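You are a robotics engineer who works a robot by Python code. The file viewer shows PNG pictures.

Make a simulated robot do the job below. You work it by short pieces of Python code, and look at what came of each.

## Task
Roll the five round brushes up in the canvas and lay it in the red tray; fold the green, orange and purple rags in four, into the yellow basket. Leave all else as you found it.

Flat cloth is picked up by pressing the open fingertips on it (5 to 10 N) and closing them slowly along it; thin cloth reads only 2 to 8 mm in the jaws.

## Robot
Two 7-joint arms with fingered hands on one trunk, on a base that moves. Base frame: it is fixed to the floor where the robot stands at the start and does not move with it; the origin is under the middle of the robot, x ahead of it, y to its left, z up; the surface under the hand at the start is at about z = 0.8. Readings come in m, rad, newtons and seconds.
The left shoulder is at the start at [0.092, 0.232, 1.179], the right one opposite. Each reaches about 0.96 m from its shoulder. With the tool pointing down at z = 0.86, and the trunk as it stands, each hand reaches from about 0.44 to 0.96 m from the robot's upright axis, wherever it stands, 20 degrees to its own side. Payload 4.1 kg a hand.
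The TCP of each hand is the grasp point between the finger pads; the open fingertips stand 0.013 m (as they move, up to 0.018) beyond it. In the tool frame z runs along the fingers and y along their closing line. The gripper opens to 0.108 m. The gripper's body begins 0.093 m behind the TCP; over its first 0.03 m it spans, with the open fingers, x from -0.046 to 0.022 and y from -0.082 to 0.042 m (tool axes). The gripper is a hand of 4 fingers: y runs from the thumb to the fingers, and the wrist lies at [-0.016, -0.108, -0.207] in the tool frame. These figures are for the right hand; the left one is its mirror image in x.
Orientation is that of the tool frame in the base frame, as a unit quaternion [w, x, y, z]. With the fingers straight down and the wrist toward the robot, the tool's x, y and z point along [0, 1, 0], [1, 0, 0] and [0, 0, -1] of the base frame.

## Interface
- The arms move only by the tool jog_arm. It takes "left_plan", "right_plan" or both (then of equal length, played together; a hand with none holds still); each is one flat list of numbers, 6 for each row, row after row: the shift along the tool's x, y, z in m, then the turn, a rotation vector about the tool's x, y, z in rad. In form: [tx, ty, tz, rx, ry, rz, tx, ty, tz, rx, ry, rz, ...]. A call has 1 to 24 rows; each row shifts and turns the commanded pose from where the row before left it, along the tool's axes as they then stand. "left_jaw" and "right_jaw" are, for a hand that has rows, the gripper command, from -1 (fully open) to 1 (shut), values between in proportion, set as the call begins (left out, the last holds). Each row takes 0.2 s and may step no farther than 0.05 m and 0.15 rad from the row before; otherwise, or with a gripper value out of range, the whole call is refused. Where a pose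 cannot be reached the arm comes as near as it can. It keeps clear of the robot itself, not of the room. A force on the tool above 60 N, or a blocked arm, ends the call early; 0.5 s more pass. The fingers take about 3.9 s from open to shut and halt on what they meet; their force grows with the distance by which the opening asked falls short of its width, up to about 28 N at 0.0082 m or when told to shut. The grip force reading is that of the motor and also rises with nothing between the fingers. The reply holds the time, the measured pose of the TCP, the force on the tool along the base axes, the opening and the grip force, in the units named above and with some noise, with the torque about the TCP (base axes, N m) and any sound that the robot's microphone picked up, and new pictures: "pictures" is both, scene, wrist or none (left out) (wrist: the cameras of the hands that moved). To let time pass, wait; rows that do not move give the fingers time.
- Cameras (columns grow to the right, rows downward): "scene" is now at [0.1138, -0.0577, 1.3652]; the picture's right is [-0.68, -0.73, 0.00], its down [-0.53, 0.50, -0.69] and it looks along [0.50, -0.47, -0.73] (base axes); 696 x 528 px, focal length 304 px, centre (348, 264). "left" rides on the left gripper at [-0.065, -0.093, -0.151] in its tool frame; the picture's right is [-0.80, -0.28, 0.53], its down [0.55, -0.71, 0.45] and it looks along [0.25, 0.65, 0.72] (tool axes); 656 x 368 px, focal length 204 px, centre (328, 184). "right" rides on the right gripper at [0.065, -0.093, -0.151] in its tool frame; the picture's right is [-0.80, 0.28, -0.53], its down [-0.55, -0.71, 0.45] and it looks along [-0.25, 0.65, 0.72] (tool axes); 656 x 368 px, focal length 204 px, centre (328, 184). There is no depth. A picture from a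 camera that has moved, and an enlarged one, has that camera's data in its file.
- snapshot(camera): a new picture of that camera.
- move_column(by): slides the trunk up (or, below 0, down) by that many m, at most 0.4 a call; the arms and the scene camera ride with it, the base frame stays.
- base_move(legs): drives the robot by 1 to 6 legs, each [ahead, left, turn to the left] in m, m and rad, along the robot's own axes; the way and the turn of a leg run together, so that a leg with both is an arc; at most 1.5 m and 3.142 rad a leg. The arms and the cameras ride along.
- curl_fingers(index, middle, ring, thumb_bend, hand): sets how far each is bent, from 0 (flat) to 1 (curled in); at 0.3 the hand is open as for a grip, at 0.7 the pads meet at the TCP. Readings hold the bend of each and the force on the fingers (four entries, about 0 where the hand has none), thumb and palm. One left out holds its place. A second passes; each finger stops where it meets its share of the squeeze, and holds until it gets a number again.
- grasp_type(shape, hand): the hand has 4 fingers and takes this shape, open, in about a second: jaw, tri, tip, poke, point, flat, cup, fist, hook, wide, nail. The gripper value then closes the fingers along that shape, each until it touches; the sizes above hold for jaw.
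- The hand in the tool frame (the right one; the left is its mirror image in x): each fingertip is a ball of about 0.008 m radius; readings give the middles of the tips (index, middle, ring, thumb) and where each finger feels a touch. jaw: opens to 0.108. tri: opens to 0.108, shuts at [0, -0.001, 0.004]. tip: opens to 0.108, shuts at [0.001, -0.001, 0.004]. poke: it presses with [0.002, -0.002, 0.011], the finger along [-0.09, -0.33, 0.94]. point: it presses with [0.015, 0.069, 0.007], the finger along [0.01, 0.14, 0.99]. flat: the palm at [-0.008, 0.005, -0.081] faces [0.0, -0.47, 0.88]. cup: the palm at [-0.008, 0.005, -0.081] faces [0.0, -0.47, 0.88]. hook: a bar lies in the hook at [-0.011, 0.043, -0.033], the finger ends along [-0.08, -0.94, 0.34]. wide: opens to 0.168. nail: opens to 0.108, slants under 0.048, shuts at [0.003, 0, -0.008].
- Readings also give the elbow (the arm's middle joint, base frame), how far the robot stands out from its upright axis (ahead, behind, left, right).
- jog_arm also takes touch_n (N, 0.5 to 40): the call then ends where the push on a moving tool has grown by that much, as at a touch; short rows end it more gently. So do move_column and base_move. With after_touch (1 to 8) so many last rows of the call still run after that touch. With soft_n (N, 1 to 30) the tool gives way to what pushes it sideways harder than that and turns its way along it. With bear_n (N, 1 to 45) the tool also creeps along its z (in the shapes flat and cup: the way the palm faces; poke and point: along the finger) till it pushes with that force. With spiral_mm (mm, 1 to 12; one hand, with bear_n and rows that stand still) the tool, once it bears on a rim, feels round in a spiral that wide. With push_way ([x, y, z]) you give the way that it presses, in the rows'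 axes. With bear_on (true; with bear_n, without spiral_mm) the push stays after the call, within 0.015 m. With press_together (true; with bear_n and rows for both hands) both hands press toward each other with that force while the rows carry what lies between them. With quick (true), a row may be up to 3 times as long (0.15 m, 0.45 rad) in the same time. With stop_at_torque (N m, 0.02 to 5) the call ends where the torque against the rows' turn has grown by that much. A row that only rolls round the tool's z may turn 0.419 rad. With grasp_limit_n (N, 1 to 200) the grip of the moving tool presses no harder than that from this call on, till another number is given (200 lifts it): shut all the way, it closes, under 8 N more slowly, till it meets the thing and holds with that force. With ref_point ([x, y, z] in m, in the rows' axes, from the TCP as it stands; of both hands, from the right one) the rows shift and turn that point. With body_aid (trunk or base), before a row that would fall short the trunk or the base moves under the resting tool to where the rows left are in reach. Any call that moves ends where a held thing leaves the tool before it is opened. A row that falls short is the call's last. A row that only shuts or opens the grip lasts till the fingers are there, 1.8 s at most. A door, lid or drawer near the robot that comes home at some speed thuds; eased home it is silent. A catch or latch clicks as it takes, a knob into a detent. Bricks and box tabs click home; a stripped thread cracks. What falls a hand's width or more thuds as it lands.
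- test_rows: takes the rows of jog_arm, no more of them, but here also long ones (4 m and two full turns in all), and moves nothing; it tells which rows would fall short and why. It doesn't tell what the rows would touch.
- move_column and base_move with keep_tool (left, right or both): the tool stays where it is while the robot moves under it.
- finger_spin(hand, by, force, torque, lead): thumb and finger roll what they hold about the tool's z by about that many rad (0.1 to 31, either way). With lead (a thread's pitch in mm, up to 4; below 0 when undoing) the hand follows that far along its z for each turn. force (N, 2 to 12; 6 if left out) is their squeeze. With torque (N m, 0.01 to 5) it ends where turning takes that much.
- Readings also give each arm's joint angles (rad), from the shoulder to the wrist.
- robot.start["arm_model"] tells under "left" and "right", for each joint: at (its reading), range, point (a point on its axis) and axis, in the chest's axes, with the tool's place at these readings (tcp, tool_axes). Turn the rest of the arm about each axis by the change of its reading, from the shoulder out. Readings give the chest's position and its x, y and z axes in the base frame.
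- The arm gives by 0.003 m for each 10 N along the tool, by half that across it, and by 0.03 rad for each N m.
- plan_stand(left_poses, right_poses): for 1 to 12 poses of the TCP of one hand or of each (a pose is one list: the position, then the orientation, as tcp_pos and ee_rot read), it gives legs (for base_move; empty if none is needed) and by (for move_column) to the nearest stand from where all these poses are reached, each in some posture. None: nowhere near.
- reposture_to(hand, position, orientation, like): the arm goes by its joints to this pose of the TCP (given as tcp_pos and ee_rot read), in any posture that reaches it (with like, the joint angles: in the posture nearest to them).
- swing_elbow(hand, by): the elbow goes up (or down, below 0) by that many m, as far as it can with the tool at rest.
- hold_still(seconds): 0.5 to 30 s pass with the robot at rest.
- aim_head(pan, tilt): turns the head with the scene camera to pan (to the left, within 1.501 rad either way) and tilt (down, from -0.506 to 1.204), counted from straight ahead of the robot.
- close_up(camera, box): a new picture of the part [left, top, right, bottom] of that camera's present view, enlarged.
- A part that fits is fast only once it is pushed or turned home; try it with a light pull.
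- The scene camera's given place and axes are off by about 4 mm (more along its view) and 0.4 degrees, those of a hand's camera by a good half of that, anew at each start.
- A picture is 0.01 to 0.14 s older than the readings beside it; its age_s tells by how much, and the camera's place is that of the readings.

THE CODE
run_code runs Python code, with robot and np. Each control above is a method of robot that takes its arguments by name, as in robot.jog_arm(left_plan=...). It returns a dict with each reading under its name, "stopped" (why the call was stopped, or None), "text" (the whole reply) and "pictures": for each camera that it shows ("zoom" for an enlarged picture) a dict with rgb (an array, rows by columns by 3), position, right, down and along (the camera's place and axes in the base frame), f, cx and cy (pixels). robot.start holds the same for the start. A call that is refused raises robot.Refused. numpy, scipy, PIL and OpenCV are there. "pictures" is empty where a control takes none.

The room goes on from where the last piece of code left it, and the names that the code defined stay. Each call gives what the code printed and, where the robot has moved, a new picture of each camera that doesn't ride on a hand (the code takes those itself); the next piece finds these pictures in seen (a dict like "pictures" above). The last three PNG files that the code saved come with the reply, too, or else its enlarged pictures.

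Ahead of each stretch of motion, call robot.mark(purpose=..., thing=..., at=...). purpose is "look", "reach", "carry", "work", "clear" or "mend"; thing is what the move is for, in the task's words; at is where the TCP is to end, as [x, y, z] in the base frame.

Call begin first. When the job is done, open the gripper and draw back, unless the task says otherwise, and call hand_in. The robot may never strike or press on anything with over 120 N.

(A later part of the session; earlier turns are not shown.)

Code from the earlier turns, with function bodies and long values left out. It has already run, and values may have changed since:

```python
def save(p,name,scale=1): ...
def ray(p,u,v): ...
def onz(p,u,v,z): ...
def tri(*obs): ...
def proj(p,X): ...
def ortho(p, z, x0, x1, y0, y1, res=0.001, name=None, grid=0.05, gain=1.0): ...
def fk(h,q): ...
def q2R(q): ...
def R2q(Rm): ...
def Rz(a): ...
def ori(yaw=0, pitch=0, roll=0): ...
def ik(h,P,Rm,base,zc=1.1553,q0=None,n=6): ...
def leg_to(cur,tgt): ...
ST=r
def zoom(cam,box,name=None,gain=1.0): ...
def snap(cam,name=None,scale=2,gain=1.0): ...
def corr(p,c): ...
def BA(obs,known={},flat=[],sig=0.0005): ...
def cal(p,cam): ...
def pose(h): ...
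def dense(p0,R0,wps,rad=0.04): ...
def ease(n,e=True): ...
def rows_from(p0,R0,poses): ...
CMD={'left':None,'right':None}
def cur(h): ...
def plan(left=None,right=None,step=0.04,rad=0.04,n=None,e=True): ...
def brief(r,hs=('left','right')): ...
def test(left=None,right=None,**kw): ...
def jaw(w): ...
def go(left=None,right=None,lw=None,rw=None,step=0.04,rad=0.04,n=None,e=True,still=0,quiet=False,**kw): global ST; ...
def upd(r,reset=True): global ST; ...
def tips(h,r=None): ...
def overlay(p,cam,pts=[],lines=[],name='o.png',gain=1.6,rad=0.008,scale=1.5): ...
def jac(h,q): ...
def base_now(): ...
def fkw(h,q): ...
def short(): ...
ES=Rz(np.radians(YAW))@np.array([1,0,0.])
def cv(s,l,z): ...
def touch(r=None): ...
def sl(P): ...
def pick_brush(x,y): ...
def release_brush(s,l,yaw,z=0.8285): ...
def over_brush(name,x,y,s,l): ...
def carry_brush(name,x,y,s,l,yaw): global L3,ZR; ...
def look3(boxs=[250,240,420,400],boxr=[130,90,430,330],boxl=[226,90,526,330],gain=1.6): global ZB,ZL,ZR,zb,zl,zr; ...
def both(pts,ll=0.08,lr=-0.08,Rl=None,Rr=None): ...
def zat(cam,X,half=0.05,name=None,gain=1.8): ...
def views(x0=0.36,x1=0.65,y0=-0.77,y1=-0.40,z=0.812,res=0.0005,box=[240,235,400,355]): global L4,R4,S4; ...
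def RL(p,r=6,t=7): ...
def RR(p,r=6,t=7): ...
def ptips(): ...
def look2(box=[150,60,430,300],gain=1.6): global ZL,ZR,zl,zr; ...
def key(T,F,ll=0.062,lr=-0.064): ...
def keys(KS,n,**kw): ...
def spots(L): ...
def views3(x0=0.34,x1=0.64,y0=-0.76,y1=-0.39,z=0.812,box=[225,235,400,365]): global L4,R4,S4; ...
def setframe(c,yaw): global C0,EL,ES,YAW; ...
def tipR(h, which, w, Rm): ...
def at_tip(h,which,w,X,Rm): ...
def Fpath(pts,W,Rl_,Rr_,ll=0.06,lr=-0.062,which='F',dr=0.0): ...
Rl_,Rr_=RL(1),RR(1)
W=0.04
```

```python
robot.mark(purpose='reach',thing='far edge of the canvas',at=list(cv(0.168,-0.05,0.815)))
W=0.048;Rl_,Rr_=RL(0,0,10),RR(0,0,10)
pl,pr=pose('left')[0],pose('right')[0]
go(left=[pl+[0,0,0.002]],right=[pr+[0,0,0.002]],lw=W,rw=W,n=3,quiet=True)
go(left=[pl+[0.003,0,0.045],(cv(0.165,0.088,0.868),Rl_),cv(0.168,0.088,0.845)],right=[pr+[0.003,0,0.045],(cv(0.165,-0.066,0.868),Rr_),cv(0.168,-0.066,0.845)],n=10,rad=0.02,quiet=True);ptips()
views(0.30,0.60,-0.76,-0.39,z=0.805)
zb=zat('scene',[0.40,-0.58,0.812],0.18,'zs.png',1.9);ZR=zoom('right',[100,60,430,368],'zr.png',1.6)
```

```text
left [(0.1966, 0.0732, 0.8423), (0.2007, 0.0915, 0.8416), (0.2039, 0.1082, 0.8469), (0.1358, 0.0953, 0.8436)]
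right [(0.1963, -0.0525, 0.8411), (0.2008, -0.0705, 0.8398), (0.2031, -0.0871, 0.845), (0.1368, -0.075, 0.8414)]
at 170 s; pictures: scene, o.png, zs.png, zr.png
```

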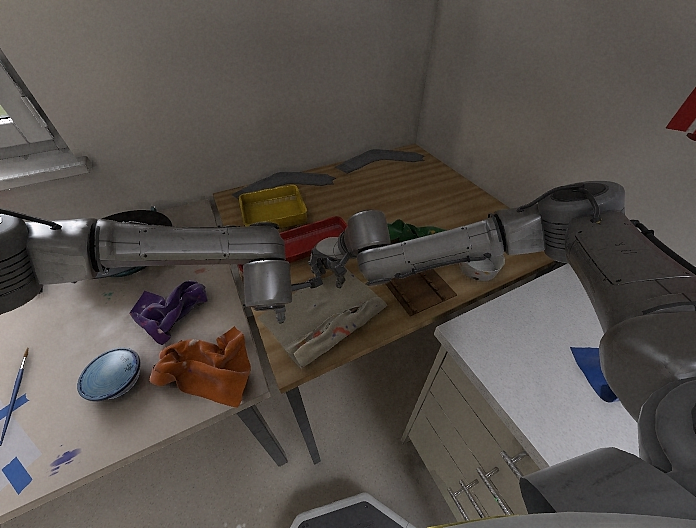

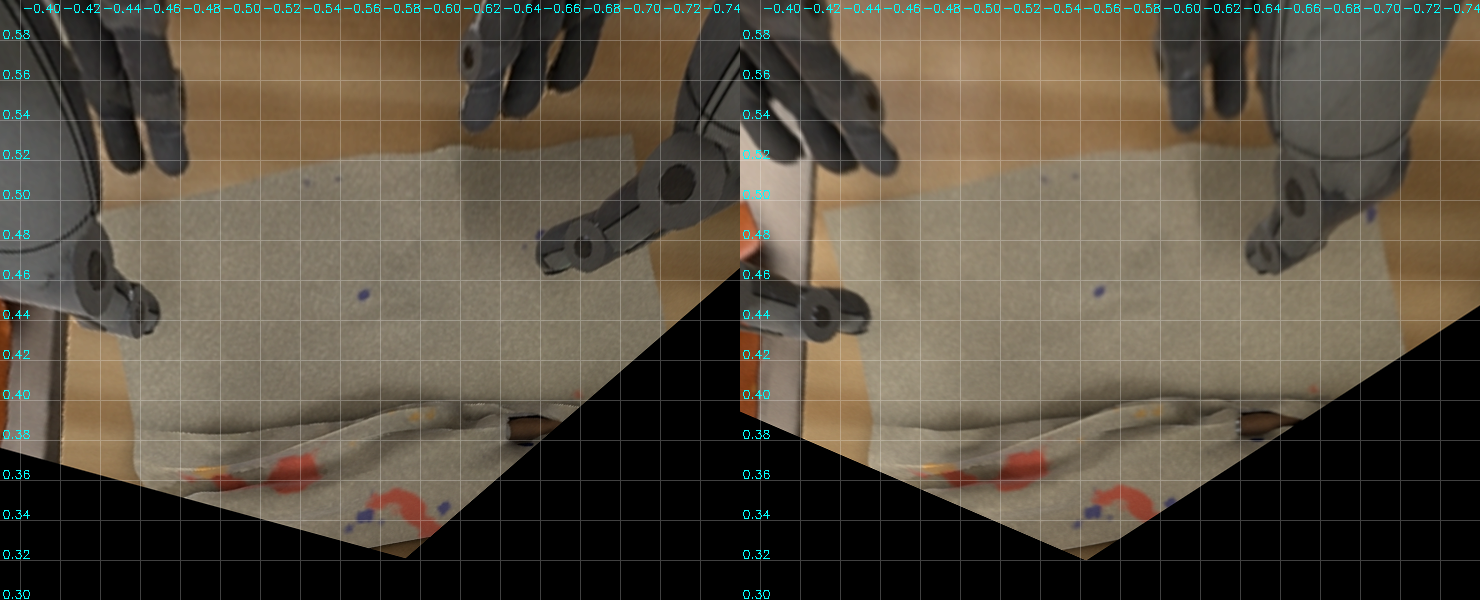

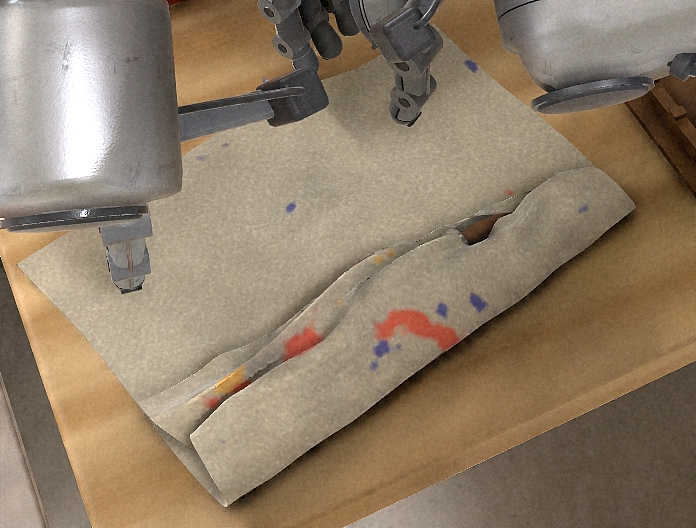

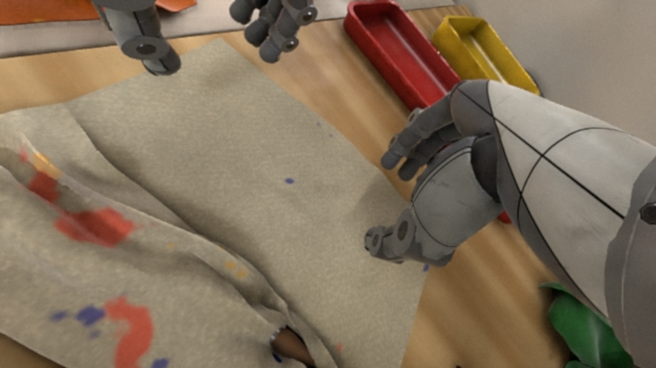

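```python
robot.mark(purpose='work',thing='pinch the far edge of the canvas',at=list(cv(0.168,-0.074,0.814)))
go(left=[cv(0.171,0.08,0.83),cv(0.171,0.08,0.816)],right=[cv(0.168,-0.074,0.83),cv(0.168,-0.074,0.816)],n=4,quiet=True)
go(left=[cv(0.171,0.08,0.816)],right=[cv(0.168,-0.074,0.816)],n=5,bear_n=7,quiet=True);ptips();print(ST['left_contact_force'],ST['right_contact_force'])
go(left=[pose('left')[0]],right=[pose('right')[0]],lw=0.018,rw=0.018,n=7,bear_n=7,grasp_limit_n=20);touch();ptips()
b_=zat('right',pose('left')[0],0.08,'zr.png',2.0);a=zat('left',pose('right')[0],0.08,'zl.png',2.0)
```

```text
left [(0.1986, 0.0649, 0.8099), (0.204, 0.0839, 0.8089), (0.2071, 0.1006, 0.8142), (0.1391, 0.0877, 0.8107)]
right [(0.1968, -0.0605, 0.8098), (0.2002, -0.0784, 0.8096), (0.2036, -0.0951, 0.8138), (0.1373, -0.083, 0.8101)]
[0.4, 1.5, 7.2] [-0.3, -1.1, 7.0]
left p [0.4664, -0.4852, 0.8119] F [0.1, 1.9, 8.7] w 0.0096 g 0.4 ff [0.0, 0.0, 0.1, 0.1, 0.4, 0.0] q [ 1.34  0.52 -1.62  1.63 -2.43  1.32 -1.26] el [0.406, -0.179, 1.185]
right p [0.4875, -0.6361, 0.8121] F [0.6, -0.4, 8.4] w 0.0141 g 0.2 ff [0.1, 0.0, 0.1, 0.1, 0.2, 0.0] q [ 1.05  0.83 -1.53  1.75  0.59 -0.68  1.  ] el [0.138, -0.891, 1.134]
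  > left joints allow a turn about the tool's z of: [2.618, -5.411]
  > right joints allow a turn about the tool's z of: [0.524, -0.349]
left [(0.1767, 0.0701, 0.8083), (0.1826, 0.0874, 0.8083), (0.1816, 0.1057, 0.8114), (0.161, 0.0797, 0.8106)]
right [(0.1768, -0.0638, 0.8089), (0.18, -0.0819, 0.8091), (0.1803, -0.0988, 0.8121), (0.158, -0.0746, 0.8106)]
at 176 s; pictures: scene, zr.png, zl.png
```

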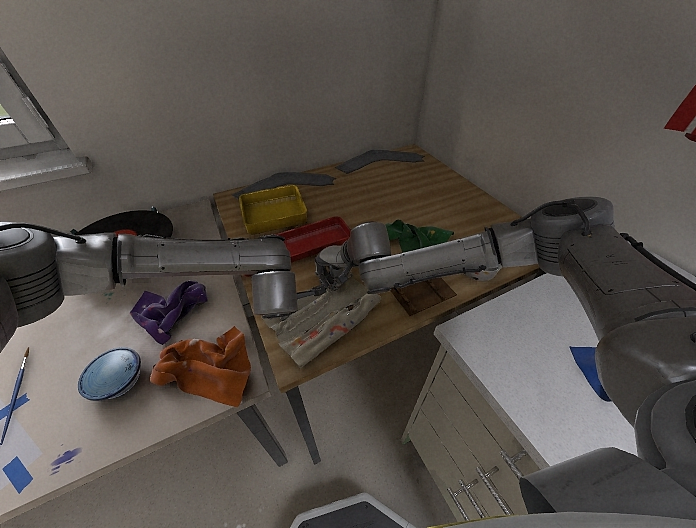

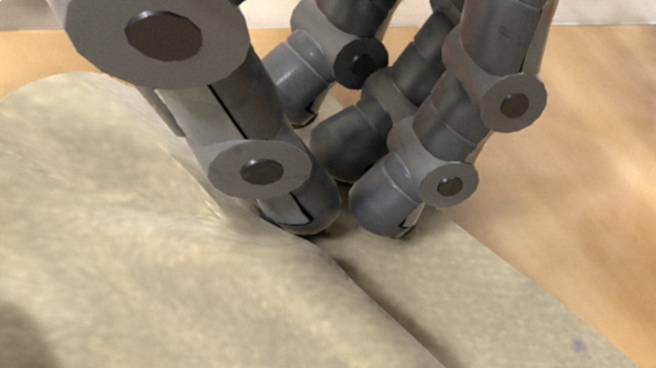

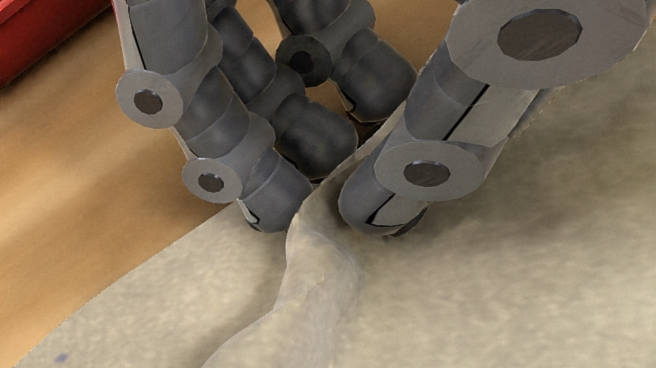

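```python
go(right=[pose('right')[0]],rw=0,n=4,bear_n=6,grasp_limit_n=20,quiet=True)
robot.mark(purpose='mend',thing='far edge of the canvas',at=list(cv(0.15,0.075,0.814)))
pl,pr=pose('left')[0],pose('right')[0]
go(left=[pl+[0,0,0.02],(cv(0.152,0.078,0.838),RL(4,0,10))],right=[pr+[0,0,0.012]],lw=0.036,n=7,rad=0.008);ptips()
zr=zat('right',cv(0.15,0.06,0.815),0.08,'zr.png',2.0);a=zat('left',pose('right')[0],0.08,'zl.png',2.0)
views(0.30,0.60,-0.76,-0.39,z=0.812)
```

```text
left p [0.4473, -0.4895, 0.8345] F [0.0, 0.5, 0.6] w 0.0372 g 0.1 ff [0.0, 0.0, 0.0, 0.0, 0.0, 0.1] q [ 1.38  0.5  -1.62  1.73 -2.46  1.44 -1.18] el [0.407, -0.192, 1.197]
right p [0.4874, -0.6379, 0.8204] F [-0.6, 0.4, -0.9] w 0.0 g 19.9 ff [0.1, 0.1, 0.0, 0.0, 0.1, 0.0] q [ 1.06  0.85 -1.53  1.78  0.61 -0.7   1.  ] el [0.138, -0.894, 1.14]
  > left joints allow a turn about the tool's z of: [2.793, -1.047]
  > right joints allow a turn about the tool's z of: [0.524, -0.349]
left [(0.1756, 0.0649, 0.8318), (0.1783, 0.0832, 0.8322), (0.1813, 0.1001, 0.8366), (0.1255, 0.0835, 0.8293)]
right [(0.1742, -0.0644, 0.8165), (0.1762, -0.084, 0.8175), (0.1744, -0.1013, 0.8198), (0.1645, -0.0737, 0.8191)]
at 180 s; pictures: scene, zr.png, zl.png, o.png
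```

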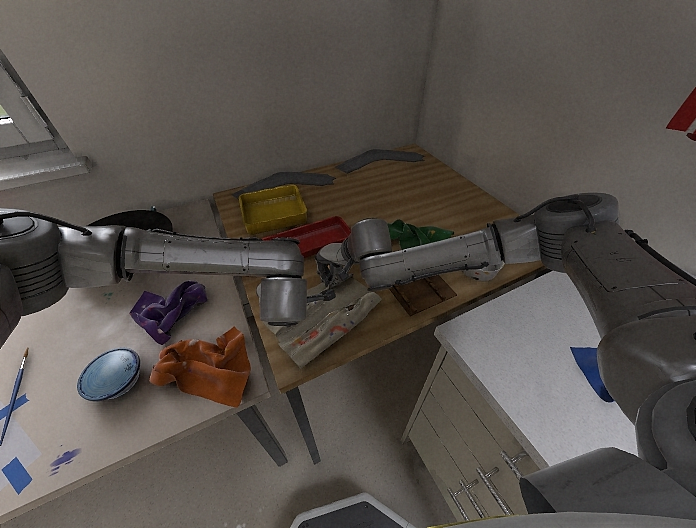

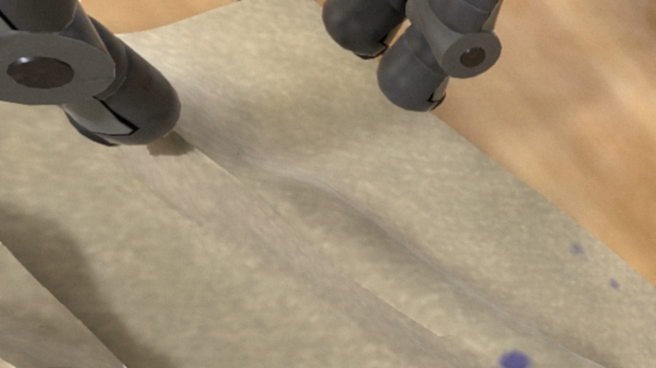

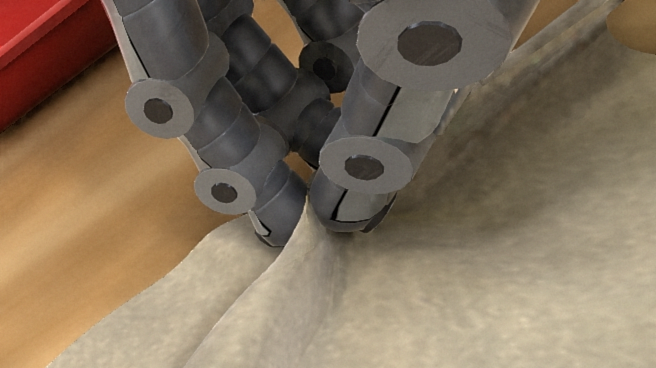

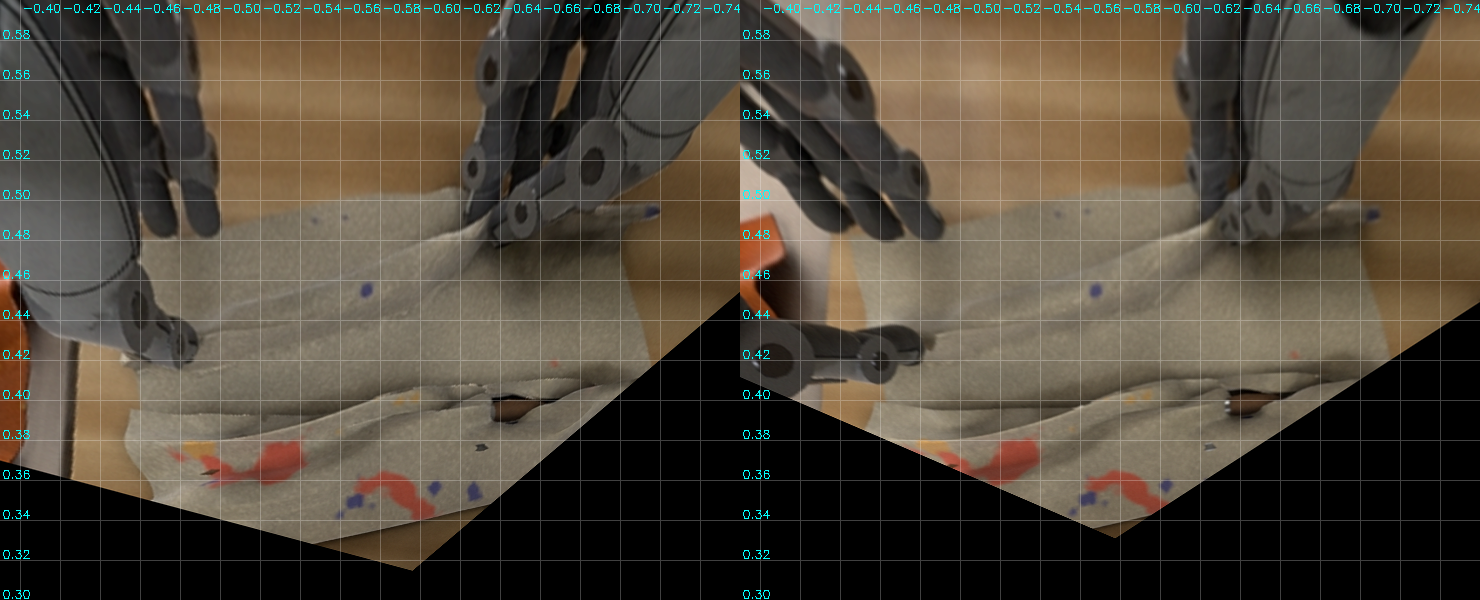

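```python
robot.mark(purpose='mend',thing='canvas with the brushes',at=[0.543,-0.655,0.82])
CMD['left']=CMD['right']=None
go(left=[(cv(0.150,0.08,0.8155),RL(1,0,10))],n=3,quiet=True)
go(left=[cv(0.150,0.08,0.8155)],n=3,bear_n=4,quiet=True);print(ST['left_contact_force'],ST['left_tcp_pos'])
zl_=ST['left_tcp_pos'][2]-0.001
sr=sl(pose('right')[0])
setframe((0.375,-0.578),-1)
CMD['left']=CMD['right']=None
go(left=[(cv(0.150,0.08,pose('left')[0][2]),RL(1,0,10))],right=[(cv(sr[0],sr[1],0.82),RR(0,0,10))],n=10);ptips()
views(0.34,0.64,-0.76,-0.39,z=0.812)
zb=zat('scene',[0.46,-0.58,0.812],0.18,'zs.png',1.9)
```

```text
[-0.9, 0.0, 4.1] [0.4459, -0.4874, 0.8133]
left p [0.5263, -0.5003, 0.8133] F [-2.0, 1.0, 4.0] w 0.0361 g 0.1 ff [0.1, 0.0, 0.0, 0.0, 2.6, 0.1] q [ 1.37  0.53 -1.63  1.46 -2.39  1.09 -1.52] el [0.408, -0.178, 1.196]
right p [0.5414, -0.6548, 0.821] F [0.2, 0.4, -0.8] w 0.0 g 20.4 ff [0.1, 0.1, 0.1, 0.1, 0.0, 0.1] q [ 1.08  0.76 -1.48  1.6   0.66 -0.74  1.05] el [0.161, -0.868, 1.132]
  > left joints allow a turn about the tool's z of: [0.698, -0.873]
  > right joints allow a turn about the tool's z of: [0.524, -0.349]
left [(0.174, 0.0675, 0.8092), (0.1767, 0.0858, 0.8095), (0.1799, 0.1027, 0.8138), (0.1254, 0.087, 0.8101)]
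right [(0.1741, -0.0632, 0.8171), (0.1758, -0.0839, 0.8168), (0.1733, -0.0996, 0.8195), (0.1645, -0.0725, 0.8197)]
at 185 s; pictures: scene, o.png, zs.png
```

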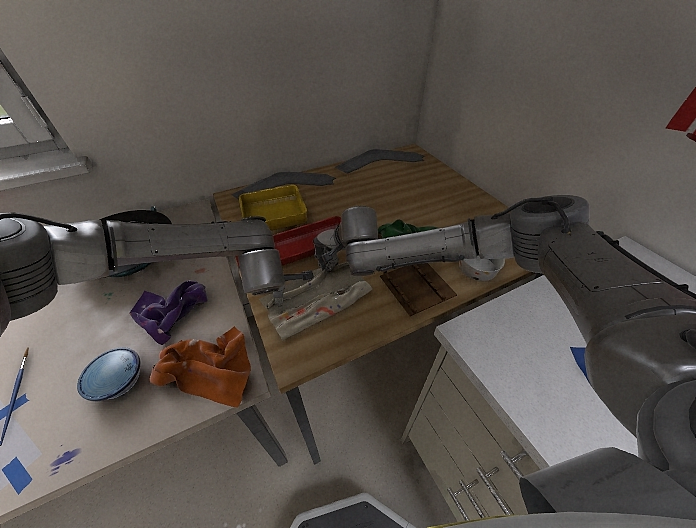

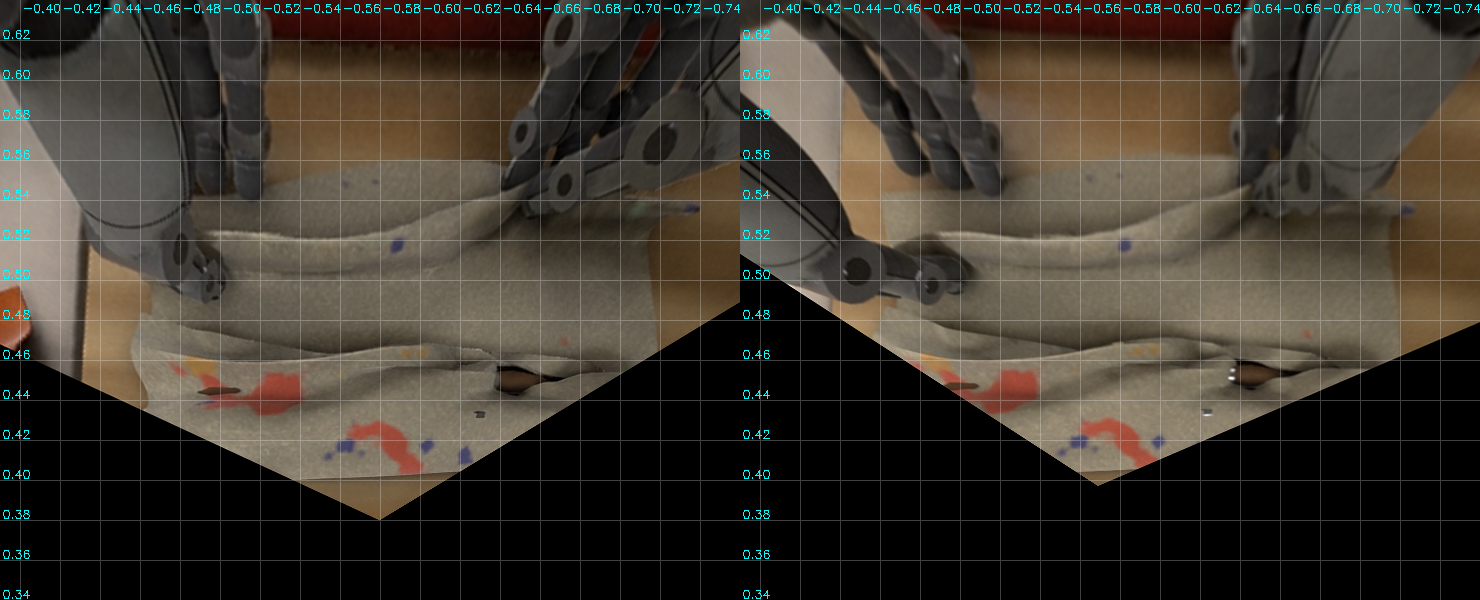

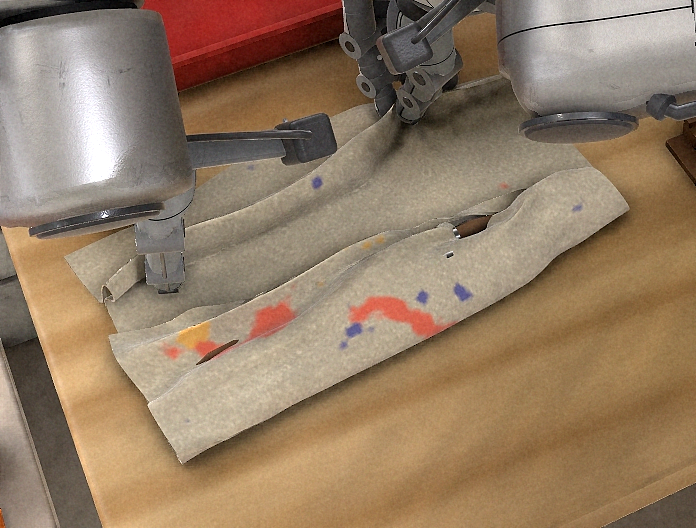

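```python
robot.mark(purpose='mend',thing='canvas with the brushes',at=list(cv(0.04,-0.04,0.826)))
pl,pr=pose('left')[0],pose('right')[0]
CMD['left']=CMD['right']=None
go(left=[pl+[0,0,0.003]],right=[pr],lw=0.05,rw=0.05,n=3,quiet=True)
W=0.05;Rl_,Rr_=RL(-3,0,18),RR(-3,0,18)
tl=at_tip('left','F',W,cv(0.073,0.066,0.83),Rl_);tr=at_tip('right','F',W,cv(0.073,-0.038,0.83),Rr_)
wl=[pl+[0,0,0.04],(tl[0]+[0,0,0.025],Rl_),tl];wr=[pr+[0,0,0.035],(tr[0]+[0,0,0.025],Rr_),tr]
test(left=wl,right=wr)
go(left=wl,right=wr,n=10,rad=0.015,quiet=True)
go(left=[tl],right=[tr],n=5,bear_n=3);touch();ptips()
look2()
```

```text
6 every row is in reach
left fingertips at the last pose, as now bent (base frame): [[0.443, -0.529, 0.828], [0.448, -0.512, 0.828], [0.455, -0.496, 0.832], [0.384, -0.497, 0.832]]
right fingertips at the last pose, as now bent (base frame): [[0.441, -0.599, 0.83], [0.447, -0.617, 0.83], [0.452, -0.635, 0.834], [0.382, -0.63, 0.835]]
left p [0.4143, -0.5115, 0.8288] F [0.5, 0.4, 0.1] w 0.0512 g 0.1 ff [0.0, 0.0, 0.0, 0.1, 0.0, 0.0] q [ 1.4   0.53 -1.64  1.76 -2.4   1.2  -1.42] el [0.409, -0.181, 1.206]
right p [0.4123, -0.6177, 0.8294] F [0.9, 0.8, 1.8] w 0.0497 g 0.1 ff [0.2, 0.1, 0.0, 0.1, 0.1, 0.1] q [ 1.    0.92 -1.52  2.02  0.52 -0.88  1.13] el [0.109, -0.913, 1.137]
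  > left joints allow a turn about the tool's z of: [0.873, -0.524]
  > right joints allow a turn about the tool's z of: [0.524, -0.698]
left [(0.0674, 0.0489, 0.8234), (0.0714, 0.067, 0.8233), (0.0784, 0.0832, 0.8269), (0.0078, 0.0803, 0.8268)]
right [(0.0664, -0.0219, 0.8245), (0.0724, -0.0372, 0.8243), (0.0776, -0.0551, 0.8262), (0.008, -0.0524, 0.8275)]
at 189 s; pictures: scene, zr.png, zl.png
```

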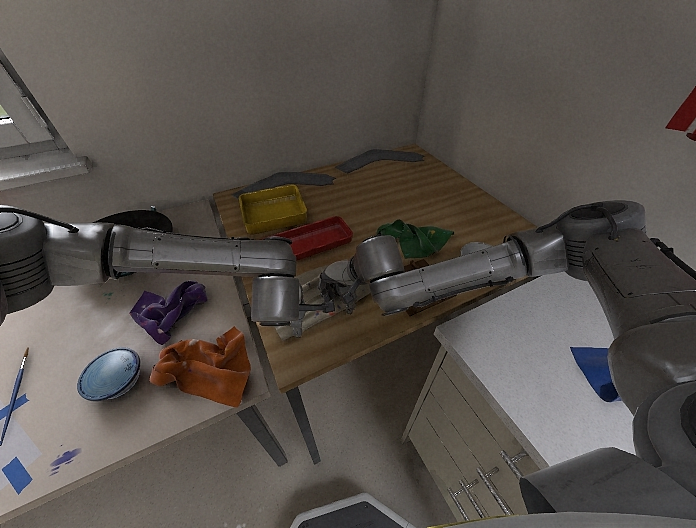

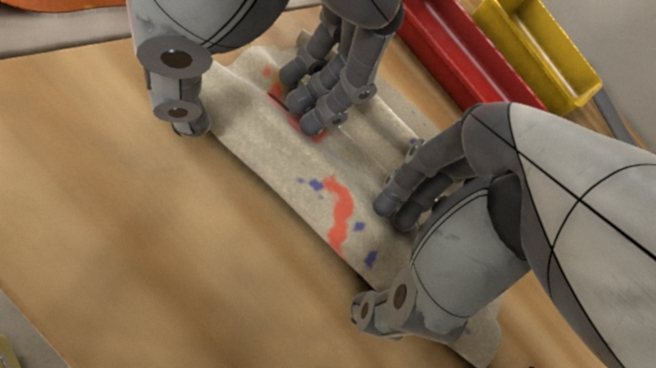

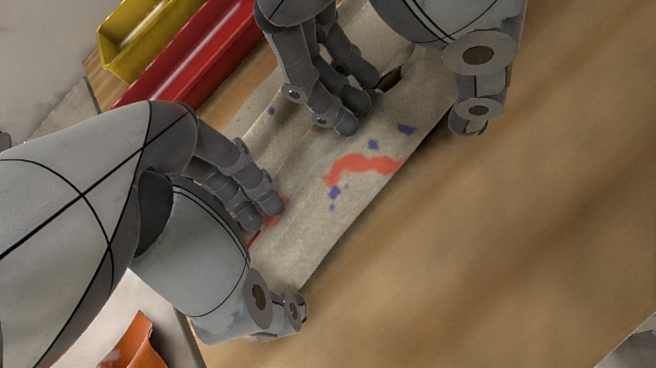

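```python
pl,pr=pose('left')[0],pose('right')[0]
go(left=[pl],right=[pr],n=3,bear_n=4,quiet=True);ptips();print(ST['left_contact_force'],ST['right_contact_force'])
pl,pr=pose('left')[0],pose('right')[0]
go(left=[pl-ES*0.05],right=[pr-ES*0.05],n=12,bear_n=4);touch();ptips()
look2()
```

```text
left [(0.0678, 0.0487, 0.8206), (0.0718, 0.0668, 0.8204), (0.0788, 0.083, 0.824), (0.0082, 0.0801, 0.8236)]
right [(0.0658, -0.0215, 0.8228), (0.0726, -0.0377, 0.8231), (0.0777, -0.0556, 0.8249), (0.0081, -0.0529, 0.8261)]
[-0.2, 0.1, 3.0] [1.0, 0.8, 2.1]
left p [0.3648, -0.5106, 0.8255] F [1.7, 1.1, 2.9] w 0.0512 g 0.1 ff [1.8, 1.3, 0.0, 0.1, 0.0, 0.0] q [ 1.38  0.49 -1.65  1.87 -2.45  1.31 -1.31] el [0.407, -0.195, 1.195]
right p [0.3629, -0.6171, 0.8258] F [1.4, -0.3, 2.5] w 0.051 g 0.1 ff [2.6, 0.0, 0.2, 0.0, 0.0, 0.0] q [ 0.92  0.98 -1.51  2.15  0.41 -0.93  1.18] el [0.078, -0.928, 1.126]
  > left joints allow a turn about the tool's z of: [2.793, -0.524]
  > right joints allow a turn about the tool's z of: [0.524, -0.698]
  T left_touch: [[-0.0135, 0.034, 0.0135], [0.0151, 0.0329, 0.0116], -, -]
  T right_touch: [[0.0131, 0.0347, 0.0133], -, -, -]
left [(0.0167, 0.0498, 0.8196), (0.0229, 0.0665, 0.8208), (0.0289, 0.0832, 0.8237), (-0.0417, 0.0803, 0.8233)]
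right [(0.0181, -0.0209, 0.8209), (0.0218, -0.0397, 0.8203), (0.0285, -0.0551, 0.8234), (-0.0414, -0.0527, 0.8238)]
at 194 s; pictures: scene, zr.png, zl.png
```

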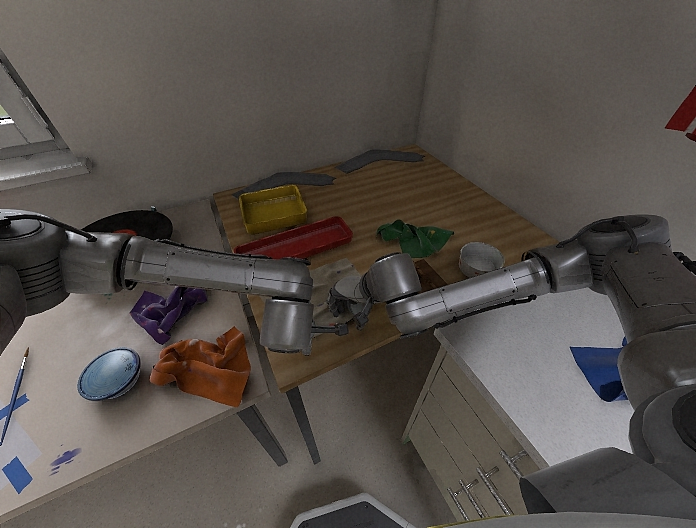

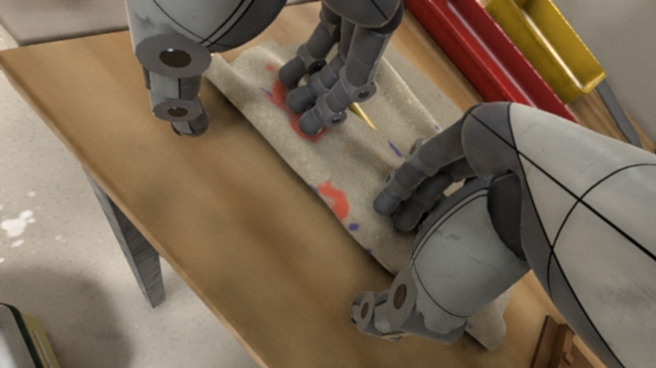

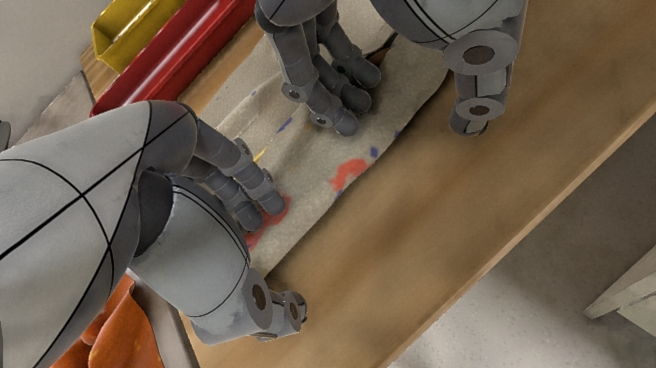

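```python
spots([('edge blue',(395,149),(285,125)),('yellow',(367,119),(260,156)),('blue2',(353,227),(374,152))])
zr=zat('right',[0.42,-0.53,0.815],0.09,'zr.png',1.9);zl=zat('left',[0.42,-0.62,0.815],0.09,'zl.png',1.9)
views(0.34,0.64,-0.76,-0.39,z=0.814)
```

```text
edge blue (0.0507, 0.002) 0.8308 [0.0003, 0.0003]
yellow (0.0485, 0.0301) 0.8316 [0.0009, 0.0009]
blue2 (-0.0118, -0.0166) 0.8207 [0.0007, 0.0007]
at 194 s; pictures: zr.png, zl.png, o.png
```

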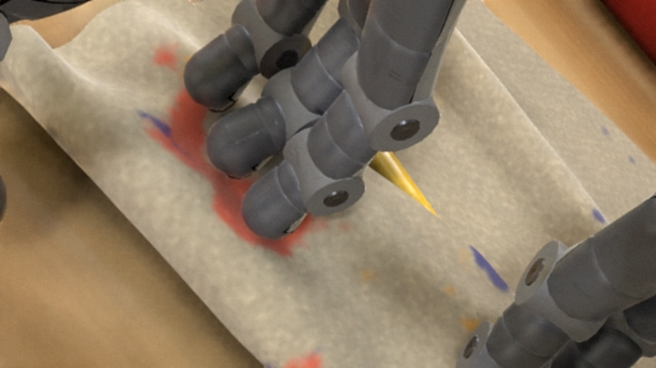

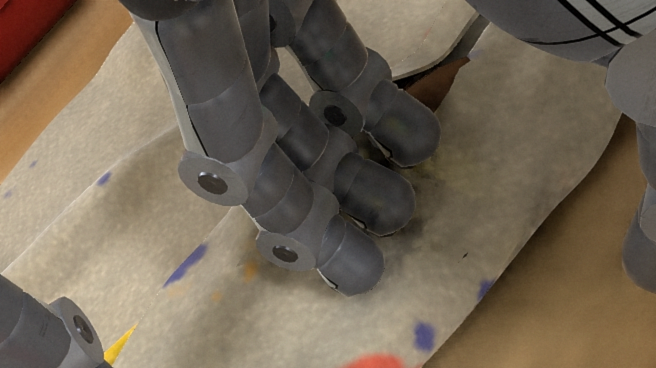

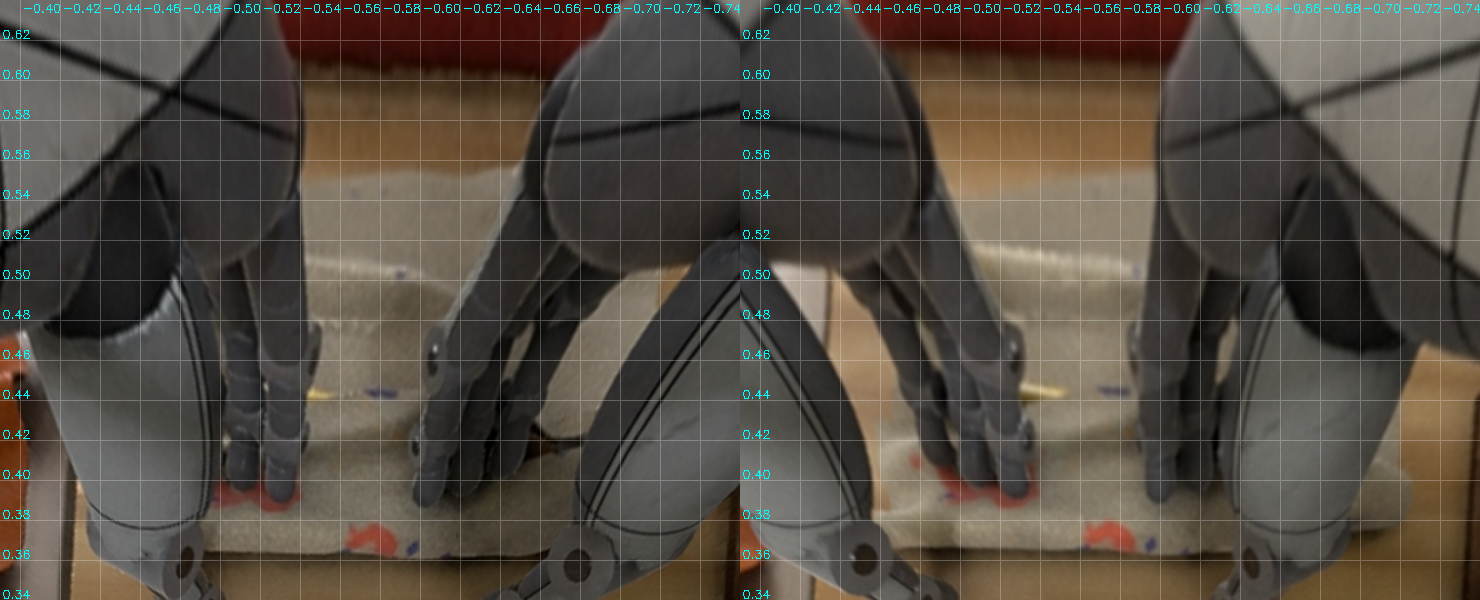

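```python
robot.mark(purpose='work',thing='gather the brushes in the canvas',at=list(cv(0.008,-0.04,0.817)))
CMD['left']=CMD['right']=None
W=0.10;Rl_,Rr_=RL(1,0,18),RR(1,0,18)
go(**Fpath([(0.025,0.848),(0.092,0.848),(0.092,0.8135)],W,Rl_,Rr_,ll=0.05,lr=-0.022,which='I'),lw=W,rw=W,n=11,rad=0.01,quiet=True);ptips()
zr=zat('right',[0.42,-0.54,0.815],0.09,'zr0.png',1.9)
W=0.052
go(**Fpath([(0.04,0.8135)],W,Rl_,Rr_,ll=0.05,lr=-0.022,which='I'),lw=W,rw=W,n=10,e=False,grasp_limit_n=5);touch();ptips()
look2()
```

```text
left [(0.0911, 0.0507, 0.8116), (0.0962, 0.0685, 0.8121), (0.1035, 0.0857, 0.8167), (-0.0145, 0.1012, 0.8114)]
right [(0.0912, -0.0217, 0.8118), (0.0973, -0.039, 0.8118), (0.1024, -0.0571, 0.817), (-0.0138, -0.0719, 0.8115)]
left p [0.3867, -0.5087, 0.8159] F [1.3, -1.0, -0.8] w 0.0516 g 0.0 ff [0.0, 0.1, 0.0, 0.0, 0.2, 0.0] q [ 1.38  0.48 -1.67  1.83 -2.51  1.31 -1.31] el [0.406, -0.196, 1.192]
right p [0.3847, -0.6191, 0.8166] F [1.0, -0.2, 0.4] w 0.0473 g 0.5 ff [1.9, 0.0, 0.0, 0.0, 0.2, 0.0] q [ 0.87  0.95 -1.48  2.08  0.33 -0.89  1.17] el [0.075, -0.923, 1.108]
STOPPED: stopped in row 10 (left hand): the held thing left the tool; the commanded pose is now the measured one
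  > left joints allow a turn about the tool's z of: [2.618, -0.698]
  > right joints allow a turn about the tool's z of: [0.524, -1.047]
  > stopped in row 10 (left hand): the held thing left the tool; the commanded pose is now the measured one
  T right_touch: [[0.0111, 0.0264, 0.0073], -, -, -]
left [(0.0404, 0.0503, 0.8116), (0.045, 0.0692, 0.8123), (0.0511, 0.0844, 0.8169), (-0.0213, 0.0838, 0.8128)]
right [(0.0377, -0.0227, 0.8131), (0.0409, -0.0411, 0.8134), (0.0421, -0.0592, 0.8172), (-0.0204, -0.0539, 0.8132)]
at 199 s; pictures: scene, zr0.png, zr.png, zl.png
```

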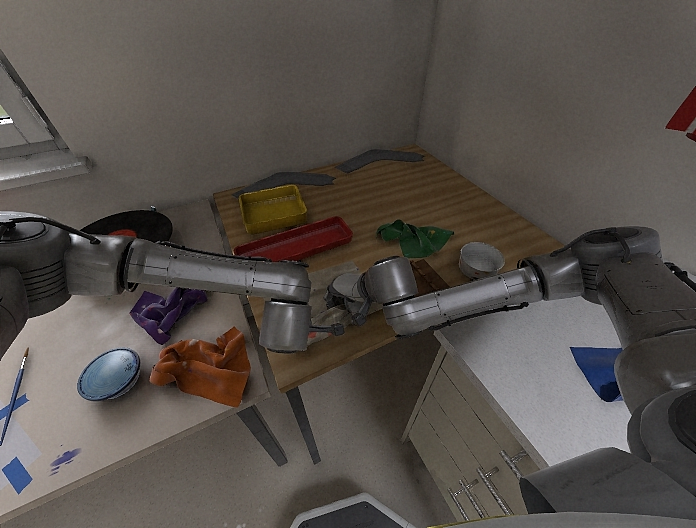

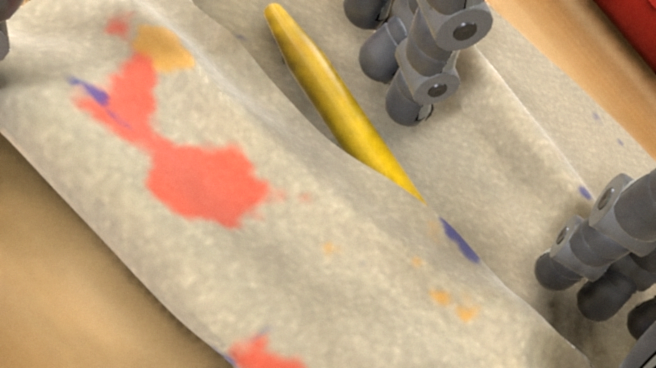

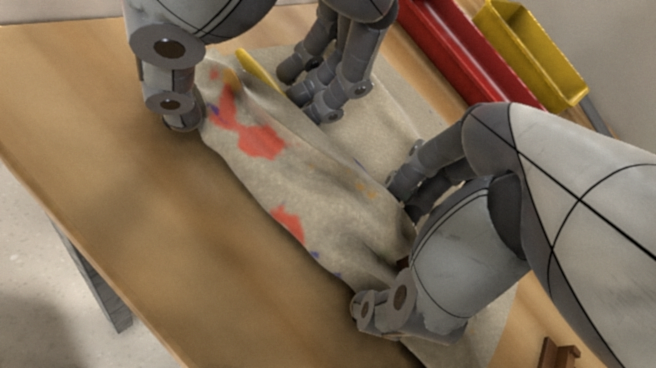

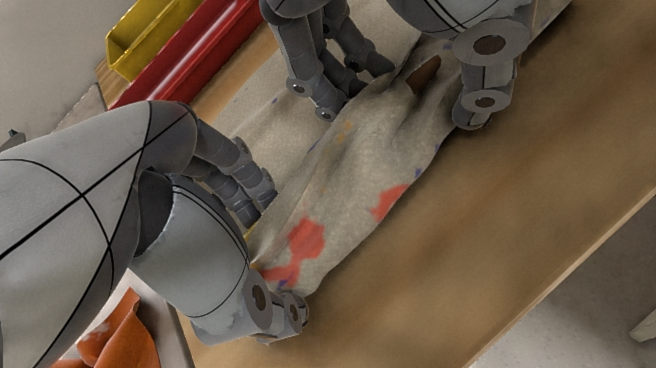

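```python
robot.mark(purpose='reach',thing='far edge of the canvas',at=list(cv(0.135,-0.075,0.815)))
CMD['left']=CMD['right']=None
W=0.056;Rl_,Rr_=RL(2,0,10),RR(2,0,10)
pl,pr=pose('left')[0],pose('right')[0]
go(left=[pl+[0,0,0.001]],right=[pr+[0,0,0.001]],lw=W,rw=W,n=2,quiet=True)
go(left=[pl+[0.002,0,0.05],(cv(0.13,0.075,0.87),Rl_),cv(0.135,0.075,0.853)],right=[pr+[0.002,0,0.05],(cv(0.13,-0.079,0.87),Rr_),cv(0.135,-0.079,0.853)],n=10,rad=0.02,quiet=True);ptips()
views(0.34,0.64,-0.76,-0.39,z=0.81)
zb=zat('scene',[0.43,-0.58,0.812],0.18,'zs.png',1.9);ZR=zoom('right',[100,60,430,368],'zr.png',1.6)
```

```text
left [(0.1674, 0.0596, 0.8499), (0.1714, 0.0787, 0.851), (0.1751, 0.0954, 0.8538), (0.1002, 0.0843, 0.848)]
right [(0.1687, -0.0629, 0.8504), (0.1709, -0.0808, 0.8504), (0.1752, -0.0978, 0.8552), (0.1004, -0.0882, 0.8489)]
at 203 s; pictures: scene, o.png, zs.png, zr.png
```

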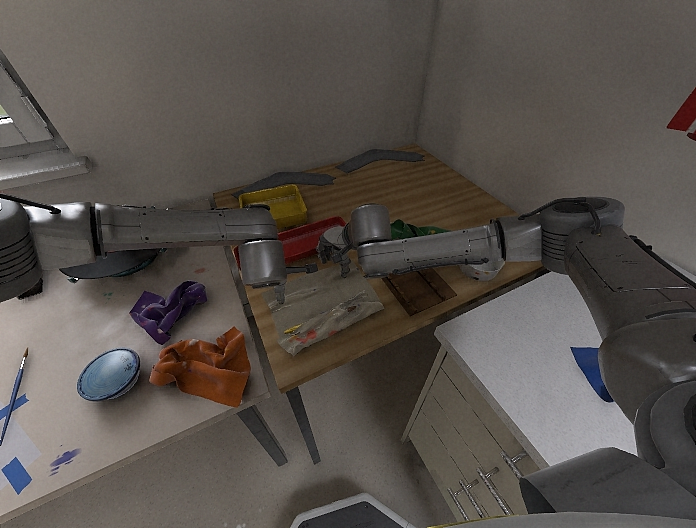

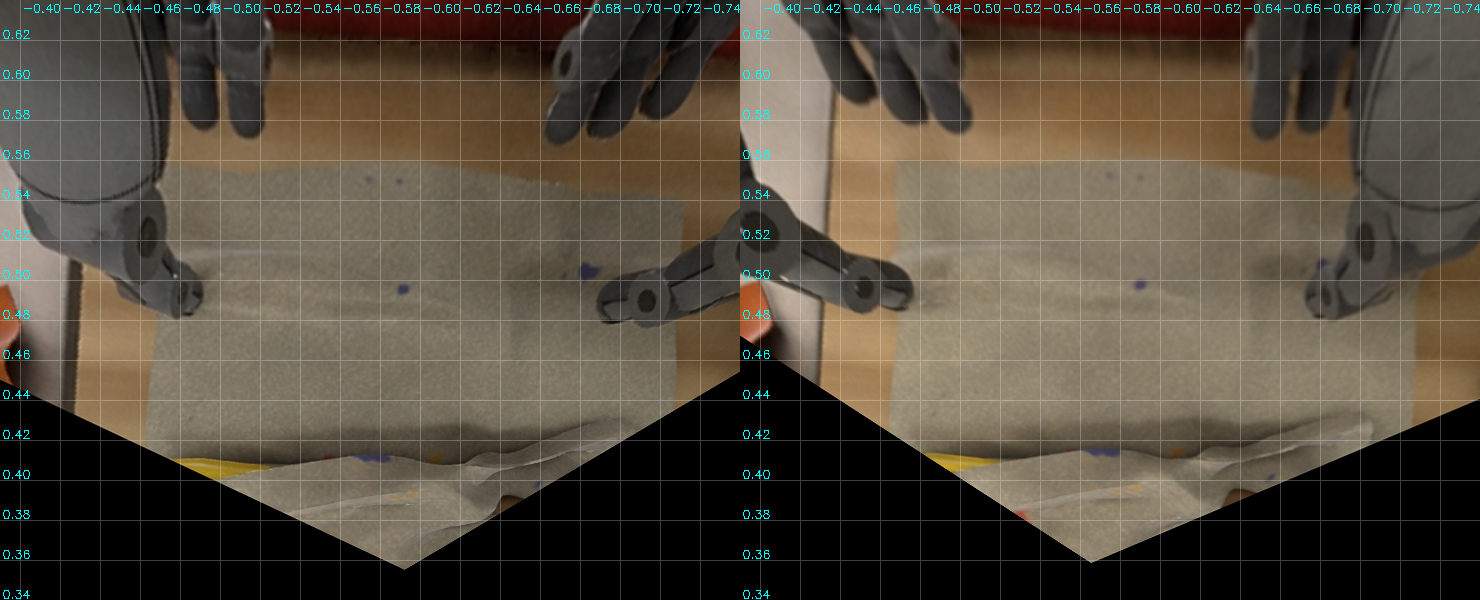

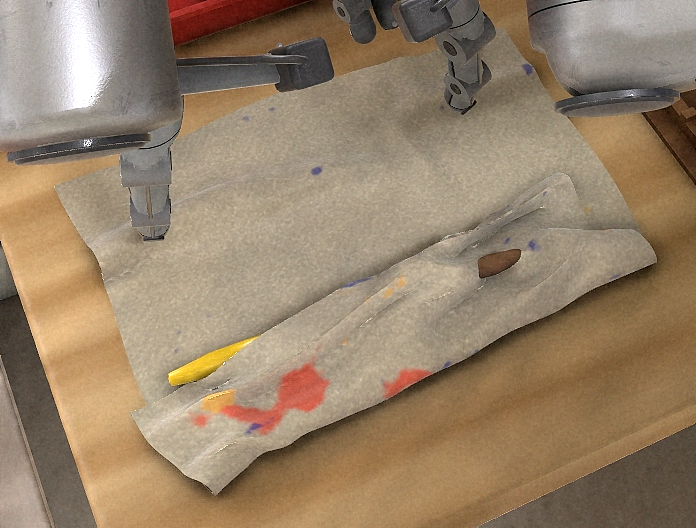

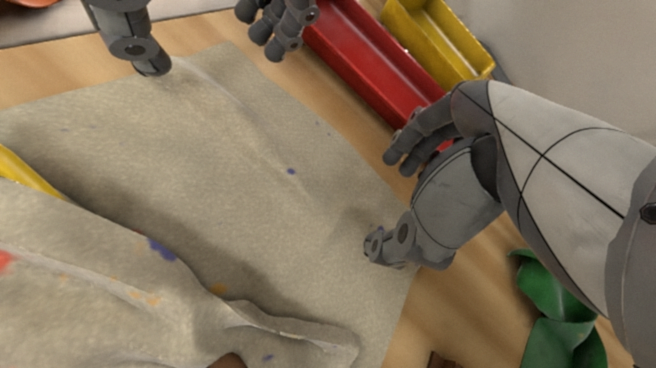

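```python
robot.mark(purpose='work',thing='pinch the far edge of the canvas',at=list(cv(0.132,-0.075,0.814)))
Rl_,Rr_=RL(1.5,0,10),RR(1.5,0,10)
go(left=[(cv(0.135,0.07,0.83),Rl_),cv(0.135,0.07,0.8155)],right=[(cv(0.131,-0.084,0.83),Rr_),cv(0.131,-0.084,0.8155)],n=4,quiet=True)
go(left=[pose('left')[0]],right=[pose('right')[0]],n=4,bear_n=9,quiet=True);ptips();print(ST['left_contact_force'],ST['right_contact_force'])
go(left=[pose('left')[0]],right=[pose('right')[0]],lw=0,rw=0,n=13,bear_n=9,grasp_limit_n=20);touch();ptips()
b_=zat('right',pose('left')[0],0.08,'zr.png',2.0);a=zat('left',pose('right')[0],0.08,'zl.png',2.0)
```

```text
left [(0.1678, 0.0547, 0.8095), (0.1719, 0.0739, 0.8104), (0.1757, 0.0906, 0.8132), (0.1006, 0.0796, 0.8089)]
right [(0.1653, -0.068, 0.8102), (0.1676, -0.0859, 0.8102), (0.1719, -0.1029, 0.8148), (0.0967, -0.0937, 0.8092)]
[0.8, 2.4, 10.5] [-0.2, -1.3, 10.8]
left p [0.5109, -0.511, 0.8144] F [-1.7, 1.4, 10.2] w 0.0 g 20.0 ff [0.0, 0.0, 0.0, 0.0, 6.4, 0.0] q [ 1.38  0.5  -1.64  1.48 -2.4   1.11 -1.48] el [0.407, -0.188, 1.196]
right p [0.5048, -0.6637, 0.8124] F [-0.6, -0.4, 8.8] w 0.0 g 20.3 ff [0.0, 0.0, 0.0, 0.0, 3.8, 0.0] q [ 0.98  0.82 -1.44  1.7   0.52 -0.77  1.1 ] el [0.129, -0.8891, 1.114]
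  > left joints allow a turn about the tool's z of: [0.873, -1.92]
  > right joints allow a turn about the tool's z of: [0.698, -0.524]
  T left_touch: [-, -, -, [-0.0042, -0.0149, 0.0143]]
  T right_touch: [-, -, -, [0.0042, -0.0176, 0.0118]]
left [(0.1352, 0.0588, 0.8098), (0.1371, 0.0789, 0.8086), (0.1388, 0.0964, 0.8138), (0.1246, 0.07, 0.8102)]
right [(0.1277, -0.0757, 0.8102), (0.1313, -0.0945, 0.8098), (0.1359, -0.1103, 0.8122), (0.1168, -0.0866, 0.8102)]
at 211 s; pictures: scene, zr.png, zl.png
```

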